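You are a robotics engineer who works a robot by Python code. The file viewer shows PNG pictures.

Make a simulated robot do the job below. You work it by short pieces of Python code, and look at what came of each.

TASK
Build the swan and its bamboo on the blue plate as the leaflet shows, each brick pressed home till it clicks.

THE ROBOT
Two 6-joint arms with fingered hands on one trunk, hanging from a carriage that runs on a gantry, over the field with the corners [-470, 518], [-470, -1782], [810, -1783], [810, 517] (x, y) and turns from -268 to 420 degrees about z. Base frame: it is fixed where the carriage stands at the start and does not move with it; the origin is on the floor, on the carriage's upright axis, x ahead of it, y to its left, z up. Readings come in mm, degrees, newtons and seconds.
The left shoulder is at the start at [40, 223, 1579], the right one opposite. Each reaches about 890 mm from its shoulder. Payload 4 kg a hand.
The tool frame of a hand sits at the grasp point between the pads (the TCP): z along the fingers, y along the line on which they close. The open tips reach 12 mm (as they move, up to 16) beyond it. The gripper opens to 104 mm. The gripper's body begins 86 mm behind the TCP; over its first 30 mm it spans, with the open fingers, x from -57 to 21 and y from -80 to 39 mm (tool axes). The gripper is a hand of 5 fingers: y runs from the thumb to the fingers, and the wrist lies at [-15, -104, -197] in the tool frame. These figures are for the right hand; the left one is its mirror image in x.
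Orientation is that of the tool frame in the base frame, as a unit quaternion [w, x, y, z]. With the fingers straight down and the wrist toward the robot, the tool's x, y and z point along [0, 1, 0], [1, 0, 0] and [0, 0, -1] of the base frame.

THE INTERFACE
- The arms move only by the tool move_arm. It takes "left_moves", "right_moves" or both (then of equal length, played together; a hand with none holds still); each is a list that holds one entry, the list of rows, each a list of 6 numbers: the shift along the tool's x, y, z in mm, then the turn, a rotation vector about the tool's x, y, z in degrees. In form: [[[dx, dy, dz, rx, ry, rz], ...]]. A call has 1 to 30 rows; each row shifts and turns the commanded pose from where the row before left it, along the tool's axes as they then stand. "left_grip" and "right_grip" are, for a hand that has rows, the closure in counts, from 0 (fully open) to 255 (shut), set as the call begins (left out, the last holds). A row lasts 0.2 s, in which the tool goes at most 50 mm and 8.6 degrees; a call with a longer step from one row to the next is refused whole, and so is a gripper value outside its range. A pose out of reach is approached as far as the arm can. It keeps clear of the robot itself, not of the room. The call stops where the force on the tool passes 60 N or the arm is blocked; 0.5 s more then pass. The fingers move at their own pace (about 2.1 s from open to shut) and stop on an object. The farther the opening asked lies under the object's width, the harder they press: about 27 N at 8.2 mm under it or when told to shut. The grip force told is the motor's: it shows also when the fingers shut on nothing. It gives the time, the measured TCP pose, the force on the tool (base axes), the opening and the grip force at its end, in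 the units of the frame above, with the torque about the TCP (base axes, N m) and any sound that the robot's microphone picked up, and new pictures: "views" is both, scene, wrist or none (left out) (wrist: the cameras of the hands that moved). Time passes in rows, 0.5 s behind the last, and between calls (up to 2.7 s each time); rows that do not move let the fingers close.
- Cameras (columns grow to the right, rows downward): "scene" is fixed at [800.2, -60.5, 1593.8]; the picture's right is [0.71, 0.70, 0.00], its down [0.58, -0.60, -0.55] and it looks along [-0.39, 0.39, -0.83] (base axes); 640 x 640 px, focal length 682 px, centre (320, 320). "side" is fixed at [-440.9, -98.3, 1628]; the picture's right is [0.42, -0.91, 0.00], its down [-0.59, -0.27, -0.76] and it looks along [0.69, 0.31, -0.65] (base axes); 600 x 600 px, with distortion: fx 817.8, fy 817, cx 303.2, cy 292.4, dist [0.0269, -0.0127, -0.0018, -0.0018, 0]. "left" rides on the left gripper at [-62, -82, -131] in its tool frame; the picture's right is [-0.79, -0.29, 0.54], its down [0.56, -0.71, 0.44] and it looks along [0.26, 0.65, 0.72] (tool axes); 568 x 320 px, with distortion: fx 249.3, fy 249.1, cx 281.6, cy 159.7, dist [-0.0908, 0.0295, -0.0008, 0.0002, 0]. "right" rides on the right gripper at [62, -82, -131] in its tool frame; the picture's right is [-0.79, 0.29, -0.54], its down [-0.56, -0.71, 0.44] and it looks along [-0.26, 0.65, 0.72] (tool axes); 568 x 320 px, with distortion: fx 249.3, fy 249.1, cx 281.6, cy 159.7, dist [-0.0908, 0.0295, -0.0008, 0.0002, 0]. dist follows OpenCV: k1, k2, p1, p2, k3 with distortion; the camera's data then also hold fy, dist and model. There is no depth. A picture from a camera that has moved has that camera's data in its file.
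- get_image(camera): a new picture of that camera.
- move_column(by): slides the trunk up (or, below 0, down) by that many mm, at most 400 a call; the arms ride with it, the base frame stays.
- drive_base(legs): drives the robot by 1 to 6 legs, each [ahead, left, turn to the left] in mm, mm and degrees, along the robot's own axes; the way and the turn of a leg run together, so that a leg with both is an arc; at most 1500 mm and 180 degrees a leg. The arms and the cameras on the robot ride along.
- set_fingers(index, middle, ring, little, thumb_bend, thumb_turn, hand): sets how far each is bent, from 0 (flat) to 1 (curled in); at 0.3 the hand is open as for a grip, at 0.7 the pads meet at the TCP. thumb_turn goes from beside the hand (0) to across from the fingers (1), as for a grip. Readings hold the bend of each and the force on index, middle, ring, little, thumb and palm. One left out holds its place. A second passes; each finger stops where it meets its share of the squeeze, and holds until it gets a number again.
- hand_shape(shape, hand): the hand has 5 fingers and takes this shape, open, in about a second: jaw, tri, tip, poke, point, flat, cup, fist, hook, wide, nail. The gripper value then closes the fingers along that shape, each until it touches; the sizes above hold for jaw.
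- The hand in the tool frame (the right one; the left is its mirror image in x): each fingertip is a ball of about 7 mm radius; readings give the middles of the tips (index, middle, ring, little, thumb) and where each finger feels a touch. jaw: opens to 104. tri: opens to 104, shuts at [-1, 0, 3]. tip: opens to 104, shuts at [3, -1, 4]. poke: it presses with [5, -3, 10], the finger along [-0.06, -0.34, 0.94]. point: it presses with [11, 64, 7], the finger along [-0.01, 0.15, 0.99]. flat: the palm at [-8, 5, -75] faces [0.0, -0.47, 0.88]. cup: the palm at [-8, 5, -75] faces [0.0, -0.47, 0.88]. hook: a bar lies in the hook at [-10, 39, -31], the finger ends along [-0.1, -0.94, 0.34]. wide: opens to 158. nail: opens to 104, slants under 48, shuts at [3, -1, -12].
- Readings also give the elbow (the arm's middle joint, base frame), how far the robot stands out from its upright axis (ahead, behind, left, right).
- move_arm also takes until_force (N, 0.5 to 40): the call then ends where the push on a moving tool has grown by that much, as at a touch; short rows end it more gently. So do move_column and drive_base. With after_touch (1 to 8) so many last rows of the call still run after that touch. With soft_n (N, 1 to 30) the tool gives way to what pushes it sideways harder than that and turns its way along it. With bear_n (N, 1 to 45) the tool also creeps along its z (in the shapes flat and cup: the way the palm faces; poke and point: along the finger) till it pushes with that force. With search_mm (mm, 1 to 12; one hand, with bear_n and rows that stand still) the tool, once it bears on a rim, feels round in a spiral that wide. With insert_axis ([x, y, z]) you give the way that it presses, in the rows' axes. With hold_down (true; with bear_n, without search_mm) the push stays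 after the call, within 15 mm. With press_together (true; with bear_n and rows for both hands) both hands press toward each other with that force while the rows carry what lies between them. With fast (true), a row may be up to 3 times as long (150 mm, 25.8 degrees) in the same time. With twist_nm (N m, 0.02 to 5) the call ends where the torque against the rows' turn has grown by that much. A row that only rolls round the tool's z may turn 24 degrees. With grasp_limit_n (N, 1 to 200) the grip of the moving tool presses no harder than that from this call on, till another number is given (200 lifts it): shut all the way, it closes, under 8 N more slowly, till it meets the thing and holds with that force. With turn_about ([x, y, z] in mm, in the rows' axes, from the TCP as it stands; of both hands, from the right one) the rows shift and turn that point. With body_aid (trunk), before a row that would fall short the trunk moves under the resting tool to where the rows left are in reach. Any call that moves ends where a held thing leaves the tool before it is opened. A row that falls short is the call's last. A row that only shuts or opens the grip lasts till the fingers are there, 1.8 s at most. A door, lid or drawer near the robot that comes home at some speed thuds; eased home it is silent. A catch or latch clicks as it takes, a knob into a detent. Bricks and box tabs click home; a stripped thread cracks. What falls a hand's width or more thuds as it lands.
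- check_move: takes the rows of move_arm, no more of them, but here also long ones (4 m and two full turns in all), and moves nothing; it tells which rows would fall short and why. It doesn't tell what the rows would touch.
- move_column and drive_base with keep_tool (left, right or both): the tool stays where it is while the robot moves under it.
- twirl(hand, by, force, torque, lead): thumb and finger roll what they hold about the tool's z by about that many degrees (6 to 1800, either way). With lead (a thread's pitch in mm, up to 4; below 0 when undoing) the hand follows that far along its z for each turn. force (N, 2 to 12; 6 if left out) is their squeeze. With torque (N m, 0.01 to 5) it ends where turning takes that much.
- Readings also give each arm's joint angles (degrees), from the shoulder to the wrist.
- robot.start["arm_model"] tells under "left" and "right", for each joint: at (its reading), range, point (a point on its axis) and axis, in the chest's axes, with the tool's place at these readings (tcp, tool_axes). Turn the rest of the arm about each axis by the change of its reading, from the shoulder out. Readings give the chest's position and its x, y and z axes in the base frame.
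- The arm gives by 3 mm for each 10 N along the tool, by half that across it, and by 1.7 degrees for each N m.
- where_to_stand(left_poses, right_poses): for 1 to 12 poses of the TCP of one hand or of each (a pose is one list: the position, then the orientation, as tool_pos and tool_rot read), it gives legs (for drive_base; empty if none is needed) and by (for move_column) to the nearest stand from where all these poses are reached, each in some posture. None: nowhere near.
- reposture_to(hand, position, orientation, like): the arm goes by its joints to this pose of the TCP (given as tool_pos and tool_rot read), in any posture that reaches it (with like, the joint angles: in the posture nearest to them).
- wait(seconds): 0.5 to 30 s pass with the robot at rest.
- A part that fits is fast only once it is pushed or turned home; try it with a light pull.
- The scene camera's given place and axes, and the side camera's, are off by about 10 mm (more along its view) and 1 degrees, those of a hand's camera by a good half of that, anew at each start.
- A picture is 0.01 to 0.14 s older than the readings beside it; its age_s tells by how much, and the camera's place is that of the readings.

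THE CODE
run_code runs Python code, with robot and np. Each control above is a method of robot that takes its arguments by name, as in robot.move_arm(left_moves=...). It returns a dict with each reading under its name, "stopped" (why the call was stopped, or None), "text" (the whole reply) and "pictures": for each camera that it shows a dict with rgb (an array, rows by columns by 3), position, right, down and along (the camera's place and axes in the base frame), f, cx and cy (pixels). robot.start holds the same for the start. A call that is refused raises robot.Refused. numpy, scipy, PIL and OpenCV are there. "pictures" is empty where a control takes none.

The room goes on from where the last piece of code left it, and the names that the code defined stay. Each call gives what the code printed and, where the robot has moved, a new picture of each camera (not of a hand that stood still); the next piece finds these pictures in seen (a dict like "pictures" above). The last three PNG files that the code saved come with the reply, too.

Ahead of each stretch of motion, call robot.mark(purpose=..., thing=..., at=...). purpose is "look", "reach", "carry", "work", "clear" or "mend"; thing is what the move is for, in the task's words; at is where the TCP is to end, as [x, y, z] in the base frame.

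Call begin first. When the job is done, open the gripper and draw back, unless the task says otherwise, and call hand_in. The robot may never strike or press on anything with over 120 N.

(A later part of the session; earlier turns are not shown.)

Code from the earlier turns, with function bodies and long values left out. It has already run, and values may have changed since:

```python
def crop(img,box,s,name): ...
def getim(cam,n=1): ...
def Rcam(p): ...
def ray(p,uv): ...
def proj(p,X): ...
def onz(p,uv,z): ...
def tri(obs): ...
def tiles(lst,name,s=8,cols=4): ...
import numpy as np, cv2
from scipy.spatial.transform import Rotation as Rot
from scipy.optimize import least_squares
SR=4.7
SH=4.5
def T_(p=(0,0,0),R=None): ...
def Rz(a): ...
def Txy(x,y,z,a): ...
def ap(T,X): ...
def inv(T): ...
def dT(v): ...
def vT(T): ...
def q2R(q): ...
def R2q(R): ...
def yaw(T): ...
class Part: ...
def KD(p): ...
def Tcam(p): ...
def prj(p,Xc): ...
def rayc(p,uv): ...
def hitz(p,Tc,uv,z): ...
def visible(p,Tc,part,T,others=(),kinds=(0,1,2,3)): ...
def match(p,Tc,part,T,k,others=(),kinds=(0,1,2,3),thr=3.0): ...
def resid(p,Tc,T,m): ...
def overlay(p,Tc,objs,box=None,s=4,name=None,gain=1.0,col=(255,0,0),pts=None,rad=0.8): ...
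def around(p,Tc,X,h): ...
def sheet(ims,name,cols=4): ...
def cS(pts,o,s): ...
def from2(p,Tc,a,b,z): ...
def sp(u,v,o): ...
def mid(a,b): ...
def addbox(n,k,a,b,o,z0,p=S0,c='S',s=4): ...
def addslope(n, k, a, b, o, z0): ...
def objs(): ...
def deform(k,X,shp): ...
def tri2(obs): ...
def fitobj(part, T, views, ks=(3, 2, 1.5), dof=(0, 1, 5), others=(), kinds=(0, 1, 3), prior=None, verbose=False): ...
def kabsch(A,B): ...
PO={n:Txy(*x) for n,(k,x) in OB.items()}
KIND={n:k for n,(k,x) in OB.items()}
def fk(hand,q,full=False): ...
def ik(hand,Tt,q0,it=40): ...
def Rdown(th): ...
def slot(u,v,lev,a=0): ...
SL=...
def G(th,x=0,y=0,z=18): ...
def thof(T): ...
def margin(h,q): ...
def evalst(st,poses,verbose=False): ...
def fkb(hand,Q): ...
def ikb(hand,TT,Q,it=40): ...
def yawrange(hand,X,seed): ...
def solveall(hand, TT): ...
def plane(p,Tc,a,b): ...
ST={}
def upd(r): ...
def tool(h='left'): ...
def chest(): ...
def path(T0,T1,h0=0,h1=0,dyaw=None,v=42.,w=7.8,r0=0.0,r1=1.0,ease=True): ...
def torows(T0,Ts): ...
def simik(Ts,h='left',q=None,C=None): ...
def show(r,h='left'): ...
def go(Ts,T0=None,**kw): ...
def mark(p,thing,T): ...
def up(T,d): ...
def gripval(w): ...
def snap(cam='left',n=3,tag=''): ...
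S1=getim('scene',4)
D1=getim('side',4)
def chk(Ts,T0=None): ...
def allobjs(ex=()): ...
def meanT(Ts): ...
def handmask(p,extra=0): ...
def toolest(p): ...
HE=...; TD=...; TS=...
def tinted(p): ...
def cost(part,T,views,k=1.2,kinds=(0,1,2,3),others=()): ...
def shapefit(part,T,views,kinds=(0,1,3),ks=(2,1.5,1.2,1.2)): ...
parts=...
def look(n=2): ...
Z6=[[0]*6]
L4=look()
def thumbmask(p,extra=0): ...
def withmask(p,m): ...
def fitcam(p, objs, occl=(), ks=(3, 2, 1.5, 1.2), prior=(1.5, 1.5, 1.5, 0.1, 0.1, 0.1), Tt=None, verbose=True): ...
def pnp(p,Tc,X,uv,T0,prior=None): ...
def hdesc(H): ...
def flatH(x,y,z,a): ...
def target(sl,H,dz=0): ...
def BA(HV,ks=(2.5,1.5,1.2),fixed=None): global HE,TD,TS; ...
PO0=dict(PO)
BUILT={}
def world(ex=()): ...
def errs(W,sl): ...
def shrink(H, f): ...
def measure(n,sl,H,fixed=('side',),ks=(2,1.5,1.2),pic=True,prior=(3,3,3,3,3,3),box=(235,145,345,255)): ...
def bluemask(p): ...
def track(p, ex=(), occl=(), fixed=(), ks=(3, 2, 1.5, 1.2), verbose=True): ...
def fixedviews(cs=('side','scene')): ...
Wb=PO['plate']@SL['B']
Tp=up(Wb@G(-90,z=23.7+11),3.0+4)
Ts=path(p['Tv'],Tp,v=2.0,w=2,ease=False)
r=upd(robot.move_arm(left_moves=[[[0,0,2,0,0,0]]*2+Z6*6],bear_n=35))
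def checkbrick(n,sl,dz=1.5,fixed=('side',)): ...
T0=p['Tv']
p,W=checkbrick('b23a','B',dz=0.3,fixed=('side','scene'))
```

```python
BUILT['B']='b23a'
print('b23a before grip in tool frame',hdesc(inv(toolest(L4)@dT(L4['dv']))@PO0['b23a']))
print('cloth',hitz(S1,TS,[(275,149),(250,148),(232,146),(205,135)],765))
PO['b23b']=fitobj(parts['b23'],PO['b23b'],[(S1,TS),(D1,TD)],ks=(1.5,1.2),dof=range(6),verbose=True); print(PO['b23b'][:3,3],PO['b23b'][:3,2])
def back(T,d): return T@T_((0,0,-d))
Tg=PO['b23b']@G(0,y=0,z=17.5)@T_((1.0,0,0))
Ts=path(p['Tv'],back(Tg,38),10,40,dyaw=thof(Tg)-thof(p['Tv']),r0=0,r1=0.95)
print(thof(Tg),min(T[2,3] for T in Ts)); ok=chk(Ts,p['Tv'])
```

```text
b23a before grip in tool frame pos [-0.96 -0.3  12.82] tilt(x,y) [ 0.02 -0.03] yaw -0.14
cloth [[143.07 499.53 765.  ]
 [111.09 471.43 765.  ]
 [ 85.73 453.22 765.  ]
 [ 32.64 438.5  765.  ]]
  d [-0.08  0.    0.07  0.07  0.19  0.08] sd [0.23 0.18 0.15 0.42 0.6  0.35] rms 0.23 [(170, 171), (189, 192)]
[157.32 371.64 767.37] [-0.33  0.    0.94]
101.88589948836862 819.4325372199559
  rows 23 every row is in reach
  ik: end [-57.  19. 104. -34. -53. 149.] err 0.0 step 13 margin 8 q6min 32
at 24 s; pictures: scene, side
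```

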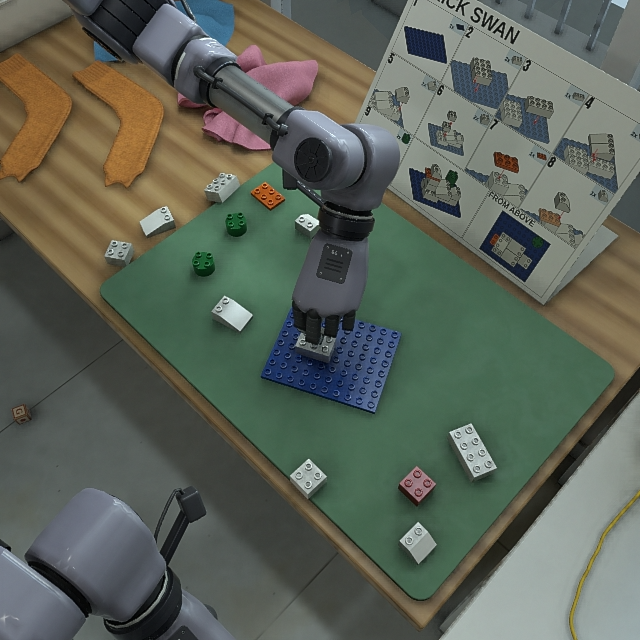

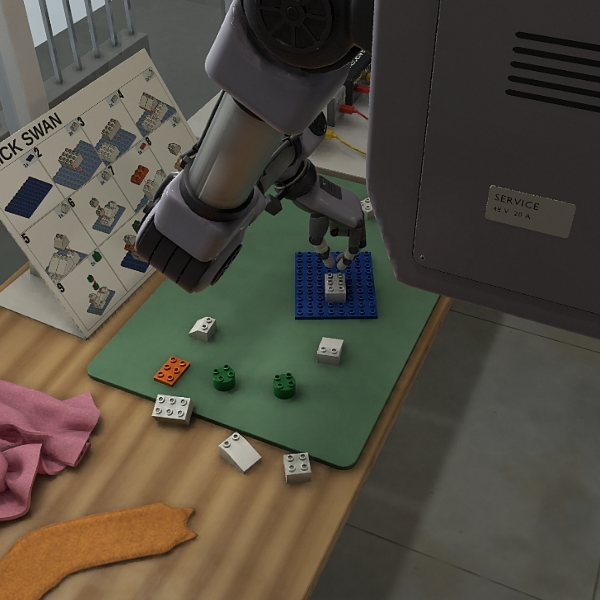

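```python
mark('reach','second white 2x3 brick',Tg)
go(Ts,p['Tv'],left_grip=gripval(63)); print(ST['left_fingertips'])
def locate(n,dof=(0,1,5),fixed=(),pic=True):
    p=look(); wo=world((n,)); pt=parts[KIND[n]]
    p['Tv']=fitcam(p,wo+[(pt,PO[n])],prior=(1,1,1,.1,.1,.1))
    W=fitobj(pt,PO[n],[(p,p['Tv']@HE)]+list(fixed),ks=(2,1.5,1.2),dof=dof,prior=[2]*len(dof),verbose=True)
    if pic: overlay(p,p['Tv']@HE,[(pt,W)]+wo,(200,100,440,320),5,'a.png',gain=1.2,rad=1.2)
    print('  in tool:',hdesc(inv(p['Tv'])@W))
    return p,W
p,W=locate('b23b',dof=range(6),fixed=[(S1,TS),(D1,TD)])
```

```text
t 28.7 stop:None pos [136.8 370.1 819. ] th 101.69 z-axis [ 19.14  -0.52 -54.01] F [-0.1, -0.2, -0.7] M [-0.01, 0.02, 0.03] w 62.3 gf 0.0 ff [0.0, 0.1, 0.0, 0.0, 0.0, 0.0]
   extra {"left joints allow a turn about the tool's z of": [40.0, -40.0]}
[[-8.6, 38.1, 3.9], [10.0, 39.3, 3.6], [25.8, -7.7, -55.6], [41.6, -9.6, -62.2], [-0.2, -40.2, 3.4]]
  cam d [ 0.41  0.6   0.08 -0.01  0.02 -0.06] sd [0.07 0.11 0.19 0.06 0.06 0.04] rms 0.23 n 566
  d [-0.03 -0.   -0.01 -0.03 -0.18 -0.08] sd [0.11 0.12 0.14 0.29 0.34 0.18] rms 0.22 [(172, 174), (170, 171), (189, 192)]
  in tool: pos [-2.88  1.31 55.19] tilt(x,y) [-0.1   0.57] yaw 0.00
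at 29 s; pictures: scene, left, side, a.png
```

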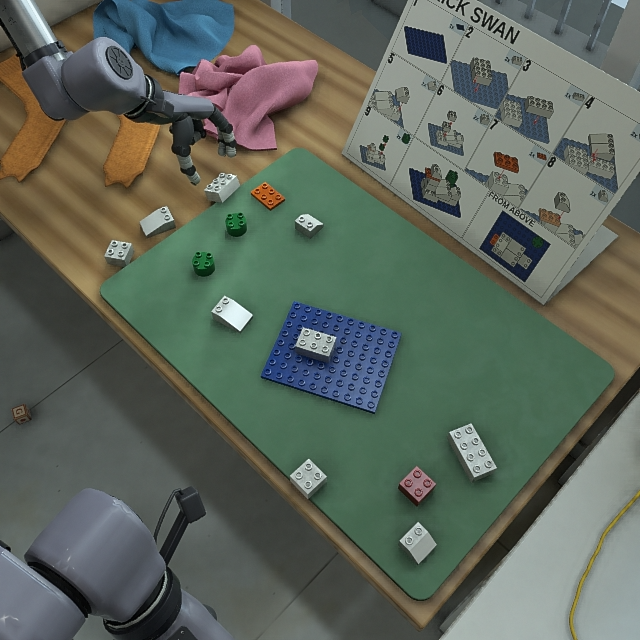

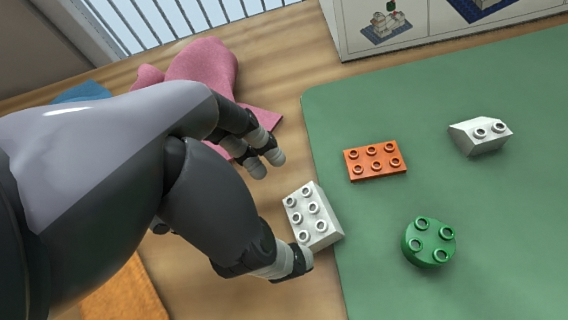

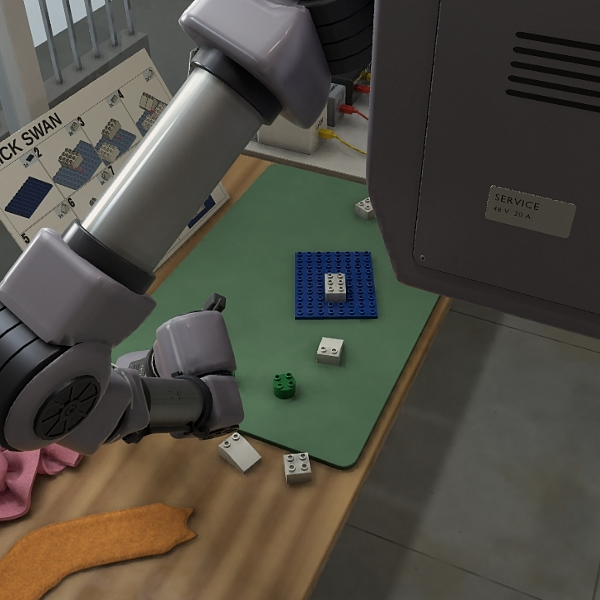

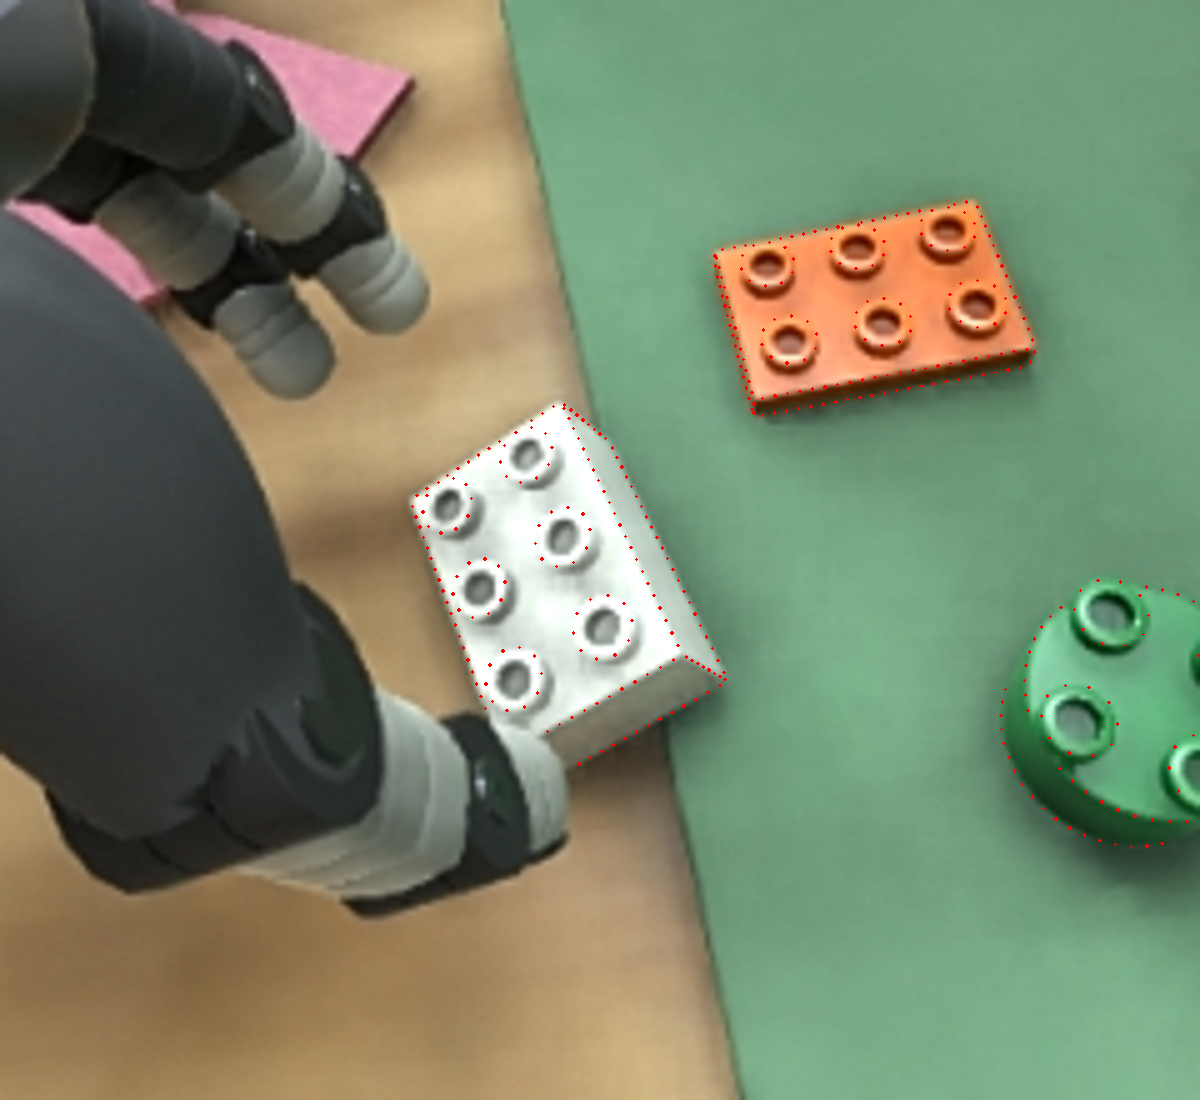

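```python
PO['b23b']=W
Tg=PO['b23b']@G(0,z=17.5)@T_((1.0,0.7,0))
mark('reach','second white 2x3 brick',Tg)
go(path(p['Tv'],Tg,v=18),p['Tv'])
r=upd(robot.move_arm(left_moves=[Z6],left_grip=255,grasp_limit_n=5)); show(r); print(ST['left_fingertips'])
def inhand(n,H0,fixed=(),ks=(3,2,1.5,1.2),prior=(3,3,3,3,3,3),box=(235,145,345,255),multi=True):
    p=look(); pt=parts[KIND[n]]; wo=world((n,))
    p['Tv']=fitcam(p,wo,occl=[(pt,p['Tt']@H0)],prior=(1,1,1,.1,.1,.1))
    return refit(p,n,H0,fixed,ks,prior,box,multi)
def score(q,pt,H):
    m=match(q,HE,pt,H,1.0,(),(0,1,3))
    return 0 if m is None else float((m['w']*np.exp(-m['off']**2/0.5)).sum()/max(m['nall'],40))
def refit(p,n,H0,fixed=(),ks=(3,2,1.5,1.2),prior=(3,3,3,3,3,3),box=(235,145,345,255),multi=True):
    pt=parts[KIND[n]]; q=withmask(p,thumbmask(p)); score(q,pt,H0)
    if multi:
        c=[]
        for dx in np.arange(-4,8.1,1.5):
            for dy in np.arange(-4.5,4.6,1.5):
                for a in (-8,-4,0,4,8):
                    Hc=T_(H0[:3,3]+[dx,dy,0],Rz(a)@H0[:3,:3]); c.append((score(q,pt,Hc),dx,dy,a,Hc))
        c.sort(key=lambda t:-t[0]); cand=[]
        for t in c[:4]:
            Hc=fitobj(pt,t[4],[(q,HE)],ks=(2,1.5,1.2),dof=range(6),prior=(3,3,1,2,2,3)); cand.append((score(q,pt,Hc),Hc))
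        cand.sort(key=lambda t:-t[0]); print('  scores',[round(t[0],2) for t in cand]); H0=cand[0][1]; ks=(1.5,1.2)
    vs=[(q,p['Tv']@HE)]+list(fixed)
    W=fitobj(pt,p['Tv']@H0,vs,ks=ks,dof=range(6),prior=prior,verbose=True); Hn=inv(p['Tv'])@W; print(' ',hdesc(Hn))
    sheet([overlay(q,vs[0][1],[(pt,W)],box,7,gain=1.3,rad=1.2)]+[overlay(a,b,[(pt,W)],around(a,b,W[:3,3]+[0,0,10],38),10,gain=1.4,rad=1.2) for a,b in vs[1:]],'a.png')
    return p,Hn
p,H=inhand('b23b',inv(Tg)@PO['b23b'],fixed=fixedviews(('scene',))); print('before grip',hdesc(inv(p['Tv'])@PO['b23b']))
```

```text
t 29.9 stop:None pos [149.4 372.7 782. ] th 102.02 z-axis [ 19.06   0.19 -54.04] F [-0.1, -0.7, 0.0] M [0.0, 0.0, -0.02] w 62.3 gf 0.0 ff [0.1, 0.0, 0.0, 0.0, 0.1, 0.0]
   extra {"left joints allow a turn about the tool's z of": [40.0, -50.0]}
t 31.2 stop:None pos [149.1 372.3 782. ] th 102.04 z-axis [ 19.18   0.32 -53.99] F [-0.3, 0.4, 0.2] M [0.0, -0.04, -0.01] w 44.4 gf 5.6 ff [1.8, 2.0, 0.1, 0.1, 3.7, 0.0]
   extra {'left_mean force': [-0.07, 0.0, 0.07], 'left_touch': [[-8.2, 22.6, 3.8], [9.9, 23.4, 4.1], None, None, [0.0, -25.3, 2.8]], 'right_mean force': [-0.19, 0.05, -0.19], "left joints allow a turn about the tool's z of": [40.0, -50.0]}
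[[-7.7, 28.7, 3.7], [9.7, 29.5, 3.9], [25.7, -7.3, -56.2], [42.5, -10.3, -64.3], [0.4, -31.7, 3.0]]
  cam d [ 0.19  0.73  1.34 -0.08 -0.   -0.1 ] sd [0.09 0.14 0.24 0.13 0.05 0.06] rms 0.27 n 359
  scores [0.64, 0.64, 0.64, 0.33]
  d [-0.07  0.26 -0.44  0.3   0.07  0.02] sd [0.14 0.23 0.3  0.38 0.37 0.2 ] rms 0.25 [(142, 144), (159, 171)]
  pos [-1.41 -0.44 18.13] tilt(x,y) [-0.78  0.08] yaw 0.36
before grip pos [-1.71 -1.66 18.42] tilt(x,y) [ 0.05 -0.24] yaw 0.08
at 31 s; pictures: scene, left, side, a.png
```

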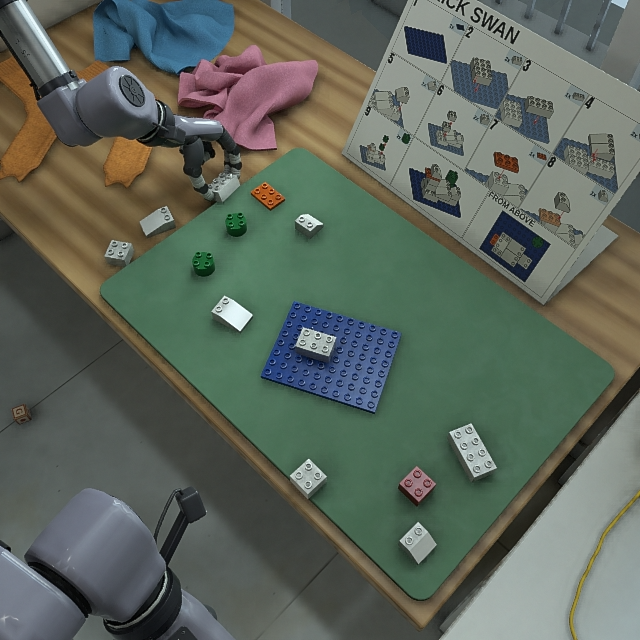

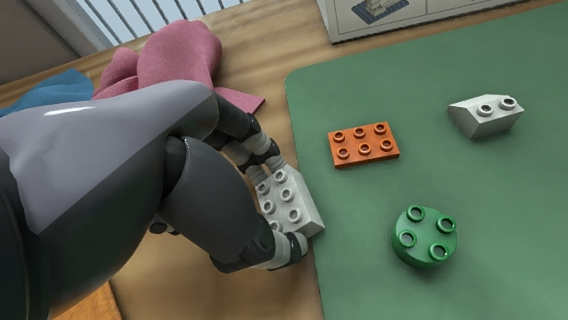

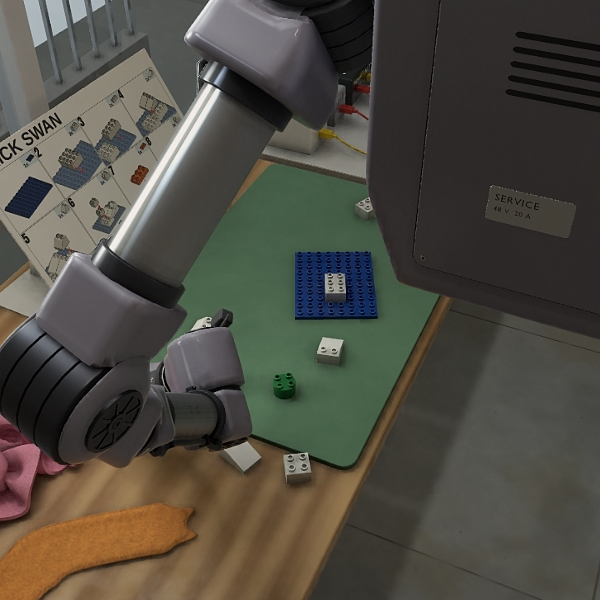

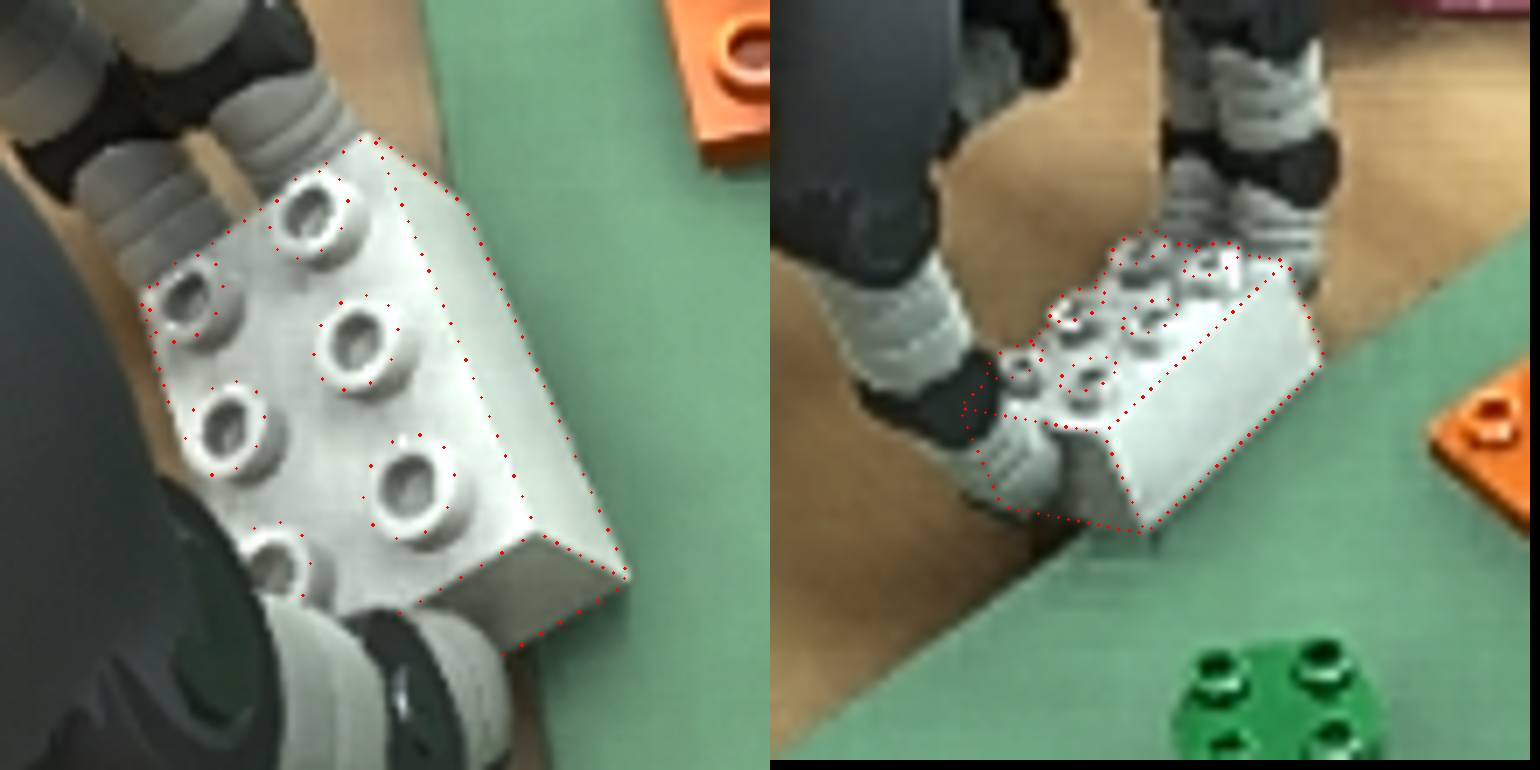

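```python
def sdist(part,T,X):
    L=ap(inv(T),X); d=(L@part.planes[:,:3].T-part.planes[:,3]); dm=d.max(1); db=np.where(dm>0,np.maximum(dm,np.linalg.norm(np.maximum(np.c_[np.abs(L[:,0])-part.a,np.abs(L[:,1])-part.b,L[:,2]-part.h],0),axis=1)),dm)
    rr=np.min(np.linalg.norm(L[:,None,:2]-part.studs[None,:,:2],axis=2),1)-SR; dz=np.maximum(L[:,2]-part.h-SH,part.h-L[:,2])
    ds=np.where((rr>0)|(dz>0),np.hypot(np.maximum(rr,0),np.maximum(dz,0)),np.maximum(rr,dz))
    return np.minimum(db,ds)
def fingerballs(tips):
    out=[]
    for i,sg in((0,1),(1,1),(4,-1)):
        t=np.array(tips[i]); 
        for s_,r_ in((0,7),(10,7.5),(20,8.5),(32,9.5),(45,10.5)): out.append(np.r_[t+s_*np.array([0,sg*0.45,-0.89]),r_])
    return np.array(out)
def clearance(Ts,T0,n=None,H=None,tips=None,skip=(),lastskip=0):
    B=fingerballs(ST['left_fingertips'] if tips is None else tips); names=[k for k in PO if k!=n and k not in skip]
    inb={v:k for k,v in BUILT.items()}; res={}
    seq=[]
    for A_,B_ in zip([T0]+Ts[:-1],Ts):
        d=vT(inv(A_)@B_); seq+=[A_@dT(d*f_) for f_ in (0.33,0.66,1)]
    for k in names:
        T=PO['plate']@SL[inb[k]] if k in inb else PO[k]; pt=parts[KIND[k]]; m1=m2=1e3
        for Tt in seq:
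            if np.linalg.norm(Tt[:3,3]-T[:3,3])>220: continue
            m1=min(m1,(sdist(pt,T,ap(Tt,B[:,:3]))-B[:,3]).min())
            if n is not None: hp=parts[KIND[n]]; m2=min(m2,sdist(pt,T,ap(Tt@H,hp.P[hp.K<2])).min())
        if min(m1,m2)<15: res[k]=(round(float(m1),1),round(float(m2),1))
    print('  clearance (fingers, load):',res)
def target(sl,H,dz=0,du=0,dv=0): return PO['plate']@T_((du,dv,dz))@SL[sl]@inv(H)
H=shrink(H,0.6)
Tt=target('A',H,12,0,-4); T0=p['Tv']
Ts=[T0]+[back(T0,5)]+path(back(T0,5),Tt,60,75)
clearance(Ts,T0,'b23b',H)
if chk(Ts,T0):
    mark('carry','second white 2x3 brick',target('A',H))
    go(Ts,T0,grasp_limit_n=200); print(ST['left_fingertips'])
def measure(n,sl,H,fixed=('side','scene'),prior=(3,3,3,3,3,3),box=(235,145,345,255),multi=False,ks=(2.5,1.5,1.2)):
    p=look(); pt=parts[KIND[n]]; fv=fixedviews()
    track(p,ex=(n,),occl=[(pt,H)],fixed=fv); wo=world((n,))
    q=withmask(p,thumbmask(p)); vs=[(q,p['Tv']@HE)]+[v for v,c in zip(fv,('side','scene')) if c in fixed]
    if multi: _,H=refit(p,n,H)
    oth=[o for o in wo if np.linalg.norm(o[1][:3,3]-p['Tv'][:3,3])<120]
    W=fitobj(pt,p['Tv']@H,vs,ks=ks,dof=range(6),prior=prior,others=oth,verbose=True)
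    Hn=inv(p['Tv'])@W; print(' ',errs(W,sl),'|',hdesc(Hn)); p['fv']=fv
    sheet([overlay(q,vs[0][1],[(pt,W)]+wo,box,6,gain=1.3,rad=1.1)]+[overlay(a,b,[(pt,W)]+wo,around(a,b,W[:3,3]+[0,0,10],33),10,gain=1.4,rad=1.1) for a,b in vs[1:]],'a.png')
    return p,Hn,W
p,Hn,W=measure('b23b','A',H,fixed=())
```

```text
clearance (fingers, load): {'plate': (14.8, 7.5), 'b23a': (5.9, 1.9)}
  rows 14 every row is in reach
  ik: end [ -8.   2.  88. -19. -48.  35.] err 0.0 step 12 margin 13 q6min 48
t 34.6 stop:None pos [487.  232.5 804.5] th 25.32 z-axis [ -0.33   0.34 -57.3 ] F [1.3, 0.3, 0.1] M [0.02, 0.01, -0.01] w 36.9 gf 26.8 ff [13.4, 13.1, 0.0, 0.0, 26.4, 0.1]
   extra {'left_touch': [[-8.4, 22.8, 3.9], [10.0, 23.5, 3.7], None, None, [0.1, -23.8, 2.5]], "left joints allow a turn about the tool's z of": [190.0, -140.0]}
[[-7.7, 26.9, 4.4], [9.8, 27.9, 3.5], [26.5, -5.4, -64.4], [42.6, -8.0, -70.2], [-0.9, -29.4, 3.6]]
  track tool [ 0.85  0.09 -0.1  -0.1  -0.01  0.04] plate [-0.02 -0.05  0.05] rms 0.23 n 1293 [491.47 274.35] 24.99
  d [ 0.1   0.48 -0.35  0.74  0.19 -0.01] sd [0.41 0.46 0.65 0.49 0.58 0.29] rms 0.21 [(130, 135)]
  u 3.37 v -5.09 z 9.65 yaw -0.06 tilt(u,v) -0.01 -0.79 | pos [-0.95 -0.15 18.49] tilt(x,y) [0.28 0.2 ] yaw 0.36
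at 35 s; pictures: scene, left, side, a.png
```

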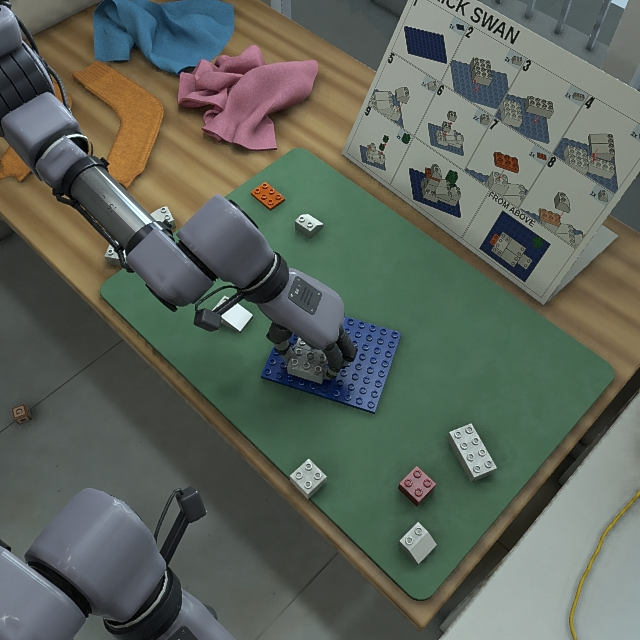

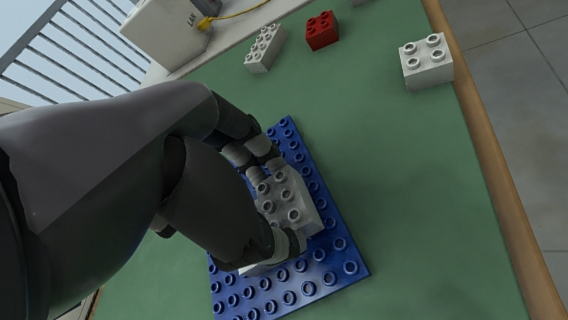

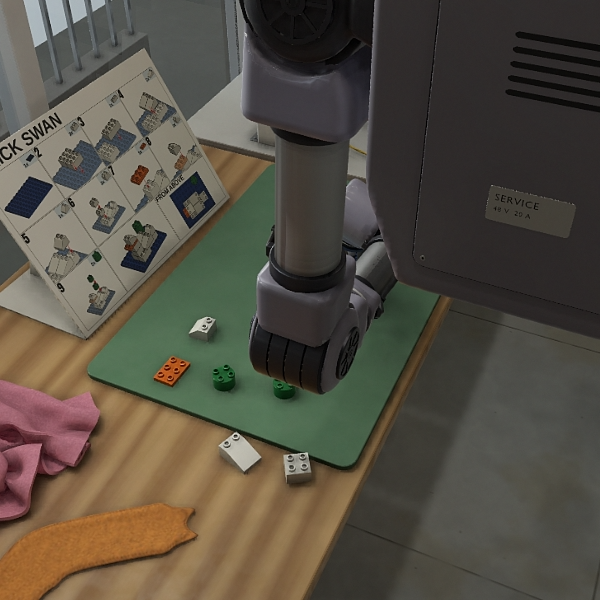

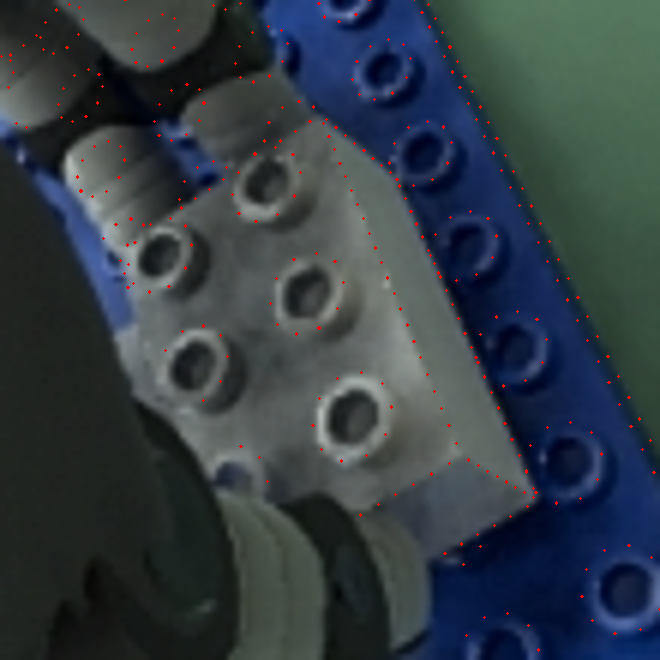

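```python
p,Hn,W=measure('b23b','A',Hn,fixed=('scene',))
H=shrink(Hn,0.6)
go(path(p['Tv'],target('A',H,7.0,0,-1.0),v=3,ease=False),p['Tv'])
p,Hn,W=measure('b23b','A',H,fixed=('scene',))
```

```text
track tool [ 0.85  0.1  -0.09 -0.1  -0.01  0.04] plate [ 0.    0.01 -0.  ] rms 0.23 n 1292 [491.47 274.36] 24.99
  d [ 0.05  0.05 -0.02  0.13 -0.16  0.12] sd [0.16 0.17 0.23 0.43 0.45 0.26] rms 0.33 [(130, 135), (172, 192)]
  u 3.44 v -5.06 z 9.63 yaw 0.06 tilt(u,v) -0.21 -0.84 | pos [-0.92 -0.08 18.51] tilt(x,y) [0.33 0.4 ] yaw 0.25
t 35.5 stop:None pos [482.5 235.9 802.7] th 25.16 z-axis [  0.16   0.04 -57.3 ] F [0.8, 0.7, -0.2] M [0.0, 0.01, 0.01] w 36.4 gf 26.6 ff [13.3, 13.2, 0.0, 0.1, 26.4, 0.0]
   extra {'left_touch': [[-7.9, 22.9, 3.7], [9.8, 23.0, 4.6], None, None, [-0.3, -24.1, 3.1]], "left joints allow a turn about the tool's z of": [190.0, -140.0]}
  track tool [ 0.32 -0.62  0.45 -0.02  0.04 -0.08] plate [-0.01 -0.06  0.03] rms 0.23 n 1324 [491.46 274.3 ] 25.02
  d [-0.19 -0.7   0.38 -0.7   0.01  0.51] sd [0.16 0.17 0.21 0.41 0.43 0.26] rms 0.25 [(133, 137), (170, 192)]
  u -0.19 v -0.74 z 7.72 yaw 0.61 tilt(u,v) 0.11 0.44 | pos [-1.5  -0.6  18.13] tilt(x,y) [-0.43 -0.07] yaw -0.26
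at 36 s; pictures: scene, left, side, a.png
```

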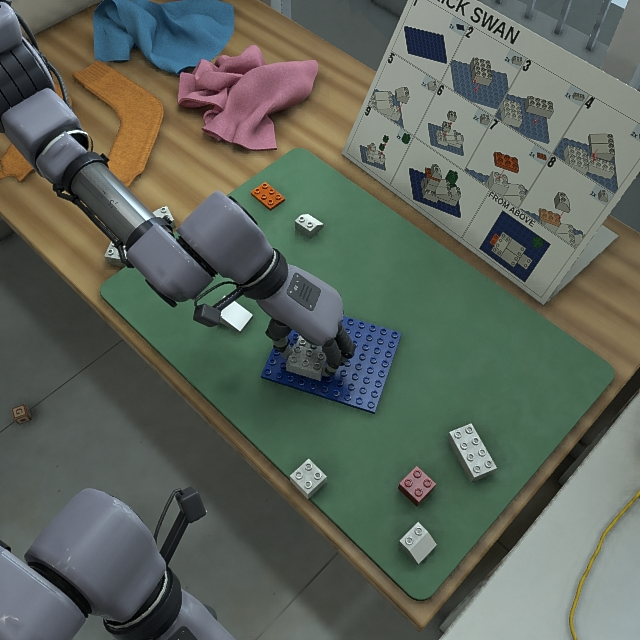

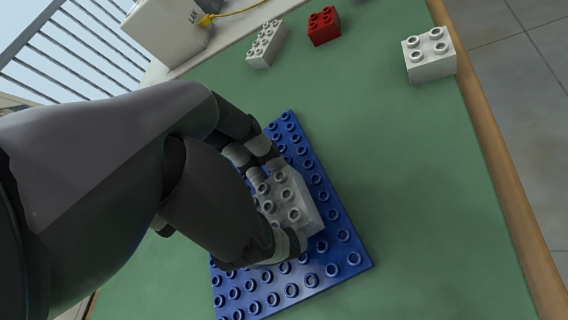

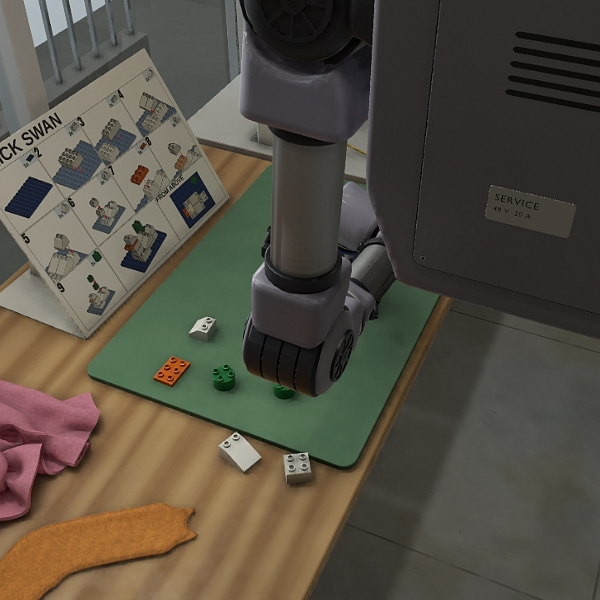

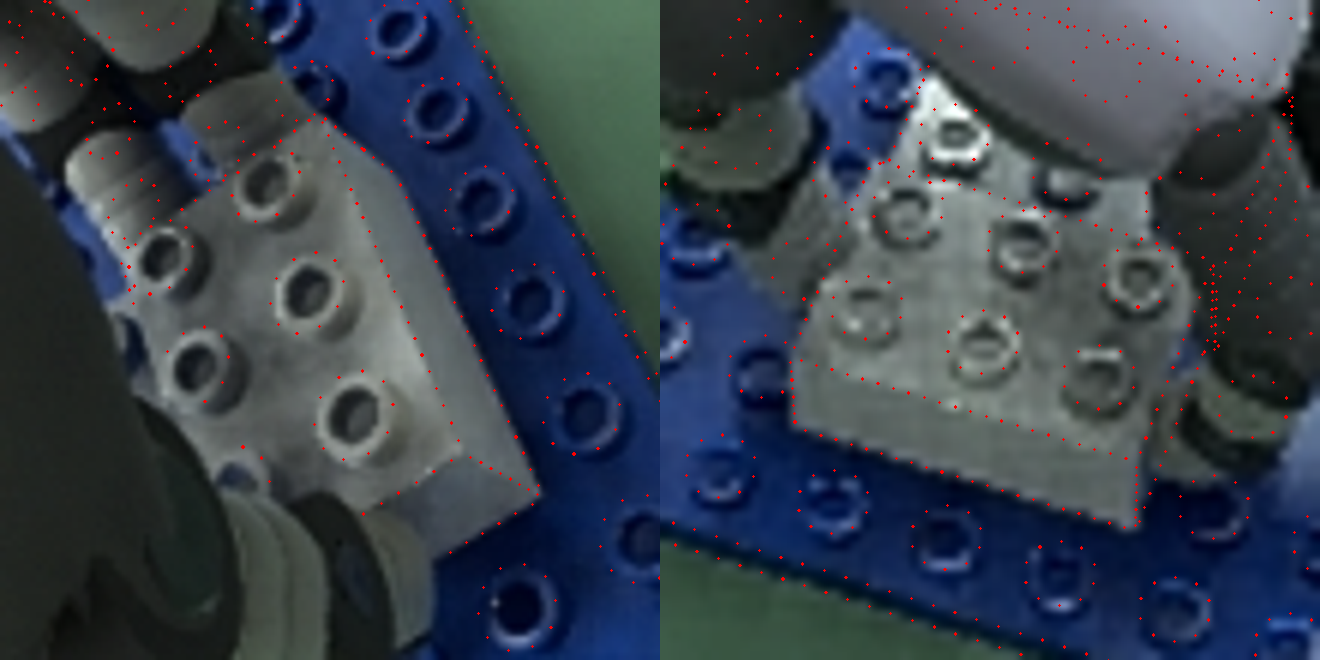

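```python
H=shrink(meanT([H,Hn]),0.6)
mark('work','second white 2x3 brick',target('A',H))
r=go([target('A',H,z,0,-0.1) for z in (6.5,5,4,3,2,1,0,-1)],p['Tv'],until_force=5)
p,Hn,W=measure('b23b','A',H,fixed=('scene',))
E=inv(PO['plate']@SL['A'])@W
if E[2,3]<3.9 and np.hypot(*E[:2,3])<0.9:
    r=upd(robot.move_arm(left_moves=[Z6*7],bear_n=33)); show(r); print(ST['left_fingertips'])
    p,Hn,W=measure('b23b','A',Hn,fixed=('scene',))
```

```text
t 37.7 stop:stopped in row 8 (left hand): the force on the tool changed by as much as was asked; the commanded pose now lies on the row's line, as far along as the tool got pos [482.7 237.1 798.2] th 24.75 z-axis [  0.06   0.1  -57.3 ] F [-0.1, -0.3, 0.9] M [0.03, 0.0, 0.01] w 36.1 gf 26.9 ff [13.3, 13.3, 0.1, 0.0, 27.1, 0.0]
   extra {'left_touch': [[-8.4, 23.7, 4.5], [10.0, 22.6, 3.8], None, None, [-0.6, -23.5, 4.0]], "left joints allow a turn about the tool's z of": [190.0, -140.0], 'stopped in row 8 (left hand)': "the force on the tool changed by as much as was asked; the commanded pose now lies on the row's line, as far along as the tool got"}
  track tool [ 0.57 -0.28  0.37 -0.03 -0.01  0.03] plate [ 0.08 -0.46 -0.03] rms 0.23 n 1308 [491.54 273.84] 24.99
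  d [-0.36 -0.44  0.31 -0.1   0.07  0.2 ] sd [0.16 0.17 0.23 0.4  0.42 0.25] rms 0.29 [(133, 136), (169, 192)]
  u 0.03 v 0.07 z 3.35 yaw -0.01 tilt(u,v) 0.14 0.12 | pos [-1.46 -0.88 18.01] tilt(x,y) [-0.13 -0.06] yaw -0.21
t 39.2 stop:None pos [486.8 238.4 792. ] th 24.91 z-axis [  0.06   0.1  -57.3 ] F [-8.4, -1.5, 32.7] M [-0.17, 0.4, 0.11] w 38.1 gf 26.8 ff [13.1, 11.6, 0.0, 0.0, 41.0, 0.1]
   extra {'left_mean force': [-5.8, -1.67, 22.73], 'left_touch': [[-7.2, 19.6, 3.7], [9.5, 18.5, 2.2], None, None, [1.5, -29.5, 3.5]], 'right_mean force': [-0.18, 0.19, -0.11], "left joints allow a turn about the tool's z of": [160.0, -140.0], 'heard': 'click'}
[[-8.3, 22.8, 4.0], [9.5, 23.2, 2.2], [26.5, -5.4, -64.4], [43.3, -7.4, -69.9], [0.4, -33.4, 2.6]]
  track tool [-0.42 -1.19  0.2  -0.09 -0.    0.09] plate [-0.08 -0.02  0.06] rms 0.23 n 1239 [491.46 273.83] 25.05
  d [-1.92  0.03  0.32 -2.92  2.24  1.17] sd [0.26 0.4  0.39 0.85 0.78 0.43] rms 0.44 [(83, 107), (112, 141)]
  u 2.16 v 0.19 z -2.88 yaw 1.11 tilt(u,v) 3.32 1.88 | pos [-0.63 -2.62 17.69] tilt(x,y) [-1.87 -3.3 ] yaw -1.33
at 39 s; pictures: scene, left, side, a.png
```

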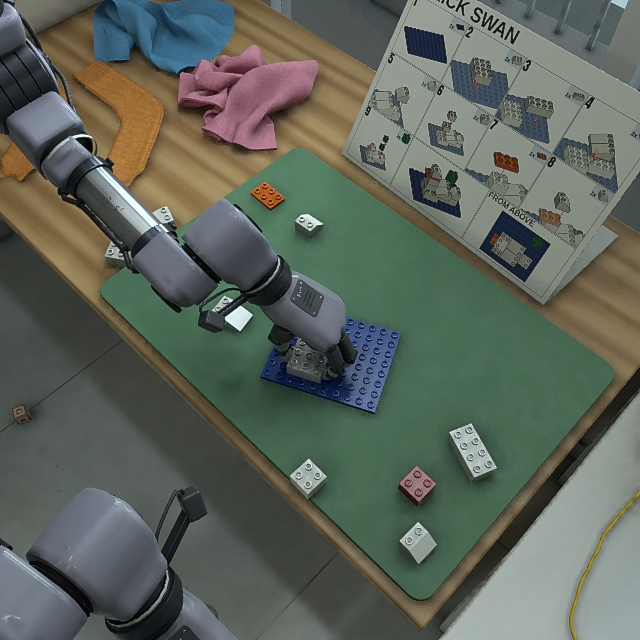

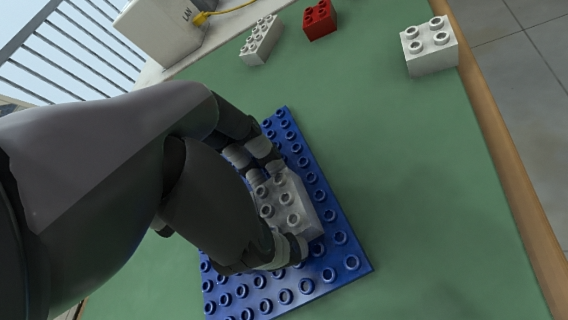

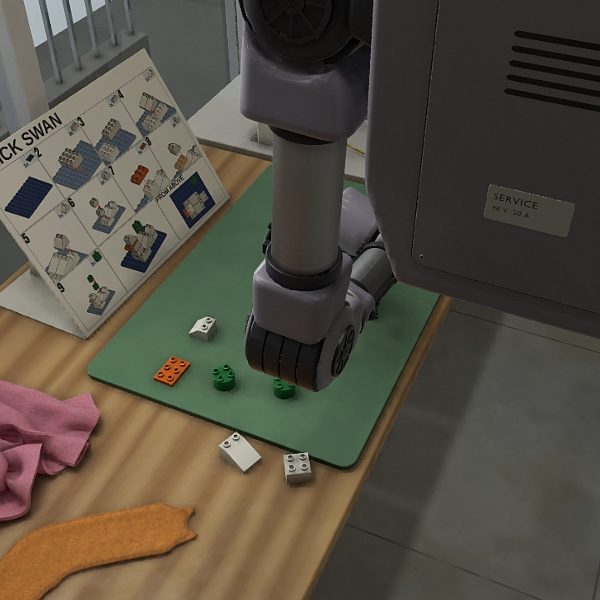

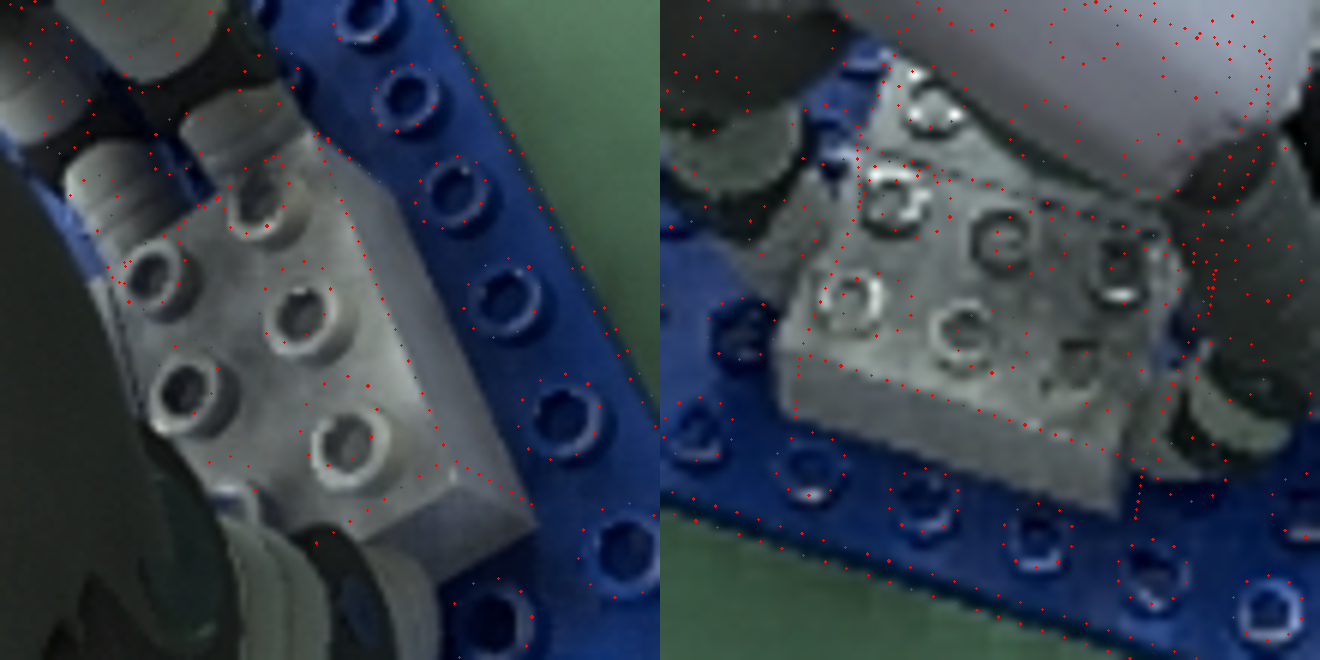

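```python
def armdir():
    sh=ap(chest(),[40,223,0]); wr=ap(tool(),[15,-104,-197]); d=(wr-sh)*[1,1,0]; return d/np.linalg.norm(d)
print(armdir())
T0=p['Tv']; d=armdir()
Ts=[T_(d*a+[0,0,b])@T0 for a,b in((1.2,3),(2.5,6),(3.8,9),(4.3,11),(4.3,12),(4.3,12),(4.3,12))]
mark('work','second white 2x3 brick',up(T0,2))
r=go(Ts,T0)
def seated(n,sl,fixed=('scene',),occl=True,dz=0.3):
    # brick and plate, each in six degrees of freedom; gives the brick relative to the plate
    p=look(); pt=parts[KIND[n]]; fv=fixedviews(); was=BUILT.pop(sl,None)
    track(p,ex=(n,),occl=[(pt,inv(p['Tt'])@PO['plate']@SL[sl])],fixed=fv); wo=world((n,))
    q=withmask(p,thumbmask(p)); vs=[(q,p['Tv']@HE)]+[v for v,c in zip(fv,('side','scene')) if c in fixed]
    oth=[o for o in wo if np.linalg.norm(o[1][:3,3]-p['Tv'][:3,3])<120]
    W=fitobj(pt,up(PO['plate']@SL[sl],dz),vs,ks=(2.5,1.5,1.2),dof=range(6),prior=(3,3,3,3,3,3),others=oth,verbose=True)
    print(' ',errs(W,sl),'|',hdesc(inv(p['Tv'])@W))
    sheet([overlay(q,vs[0][1],[(pt,W)]+wo,around(q,vs[0][1],W[:3,3]+[0,0,10],55),6,gain=1.3,rad=1.1)]+[overlay(a,b,[(pt,W)]+wo,around(a,b,W[:3,3]+[0,0,10],33),10,gain=1.4,rad=1.1) for a,b in vs[1:]],'a.png')
    if was: BUILT[sl]=was
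    return p,W
p,W=seated('b23b','A')
```

```text
[ 0.97  0.26 -0.  ]
t 40.7 stop:None pos [485.9 237.6 792.2] th 25.00 z-axis [  0.06   0.1  -57.3 ] F [-3.0, 1.1, 7.6] M [-0.02, 0.0, 0.08] w 37.3 gf 26.6 ff [12.3, 11.7, 0.1, 0.0, 27.3, 0.1]
   extra {'left_mean force': [-3.29, -0.04, 6.6], 'left_touch': [[-8.3, 20.6, 3.0], [10.4, 20.3, 2.7], None, None, [1.1, -27.5, 3.7]], 'right_mean force': [0.25, -0.1, -0.21], "left joints allow a turn about the tool's z of": [190.0, -140.0]}
  track tool [ 0.5  -0.24  0.96 -0.02 -0.02  0.02] plate [ 0.03 -0.04  0.01] rms 0.23 n 1262 [491.49 273.79] 25.06
  d [ 0.33  0.28 -0.66  0.21 -0.31 -0.06] sd [0.16 0.17 0.22 0.39 0.42 0.25] rms 0.32 [(129, 131), (187, 192)]
  u 0.42 v 0.12 z -0.36 yaw -0.06 tilt(u,v) -0.37 -0.05 | pos [-0.76 -3.8  16.38] tilt(x,y) [-0.01  0.51] yaw -0.05
at 41 s; pictures: scene, side, a.png
```

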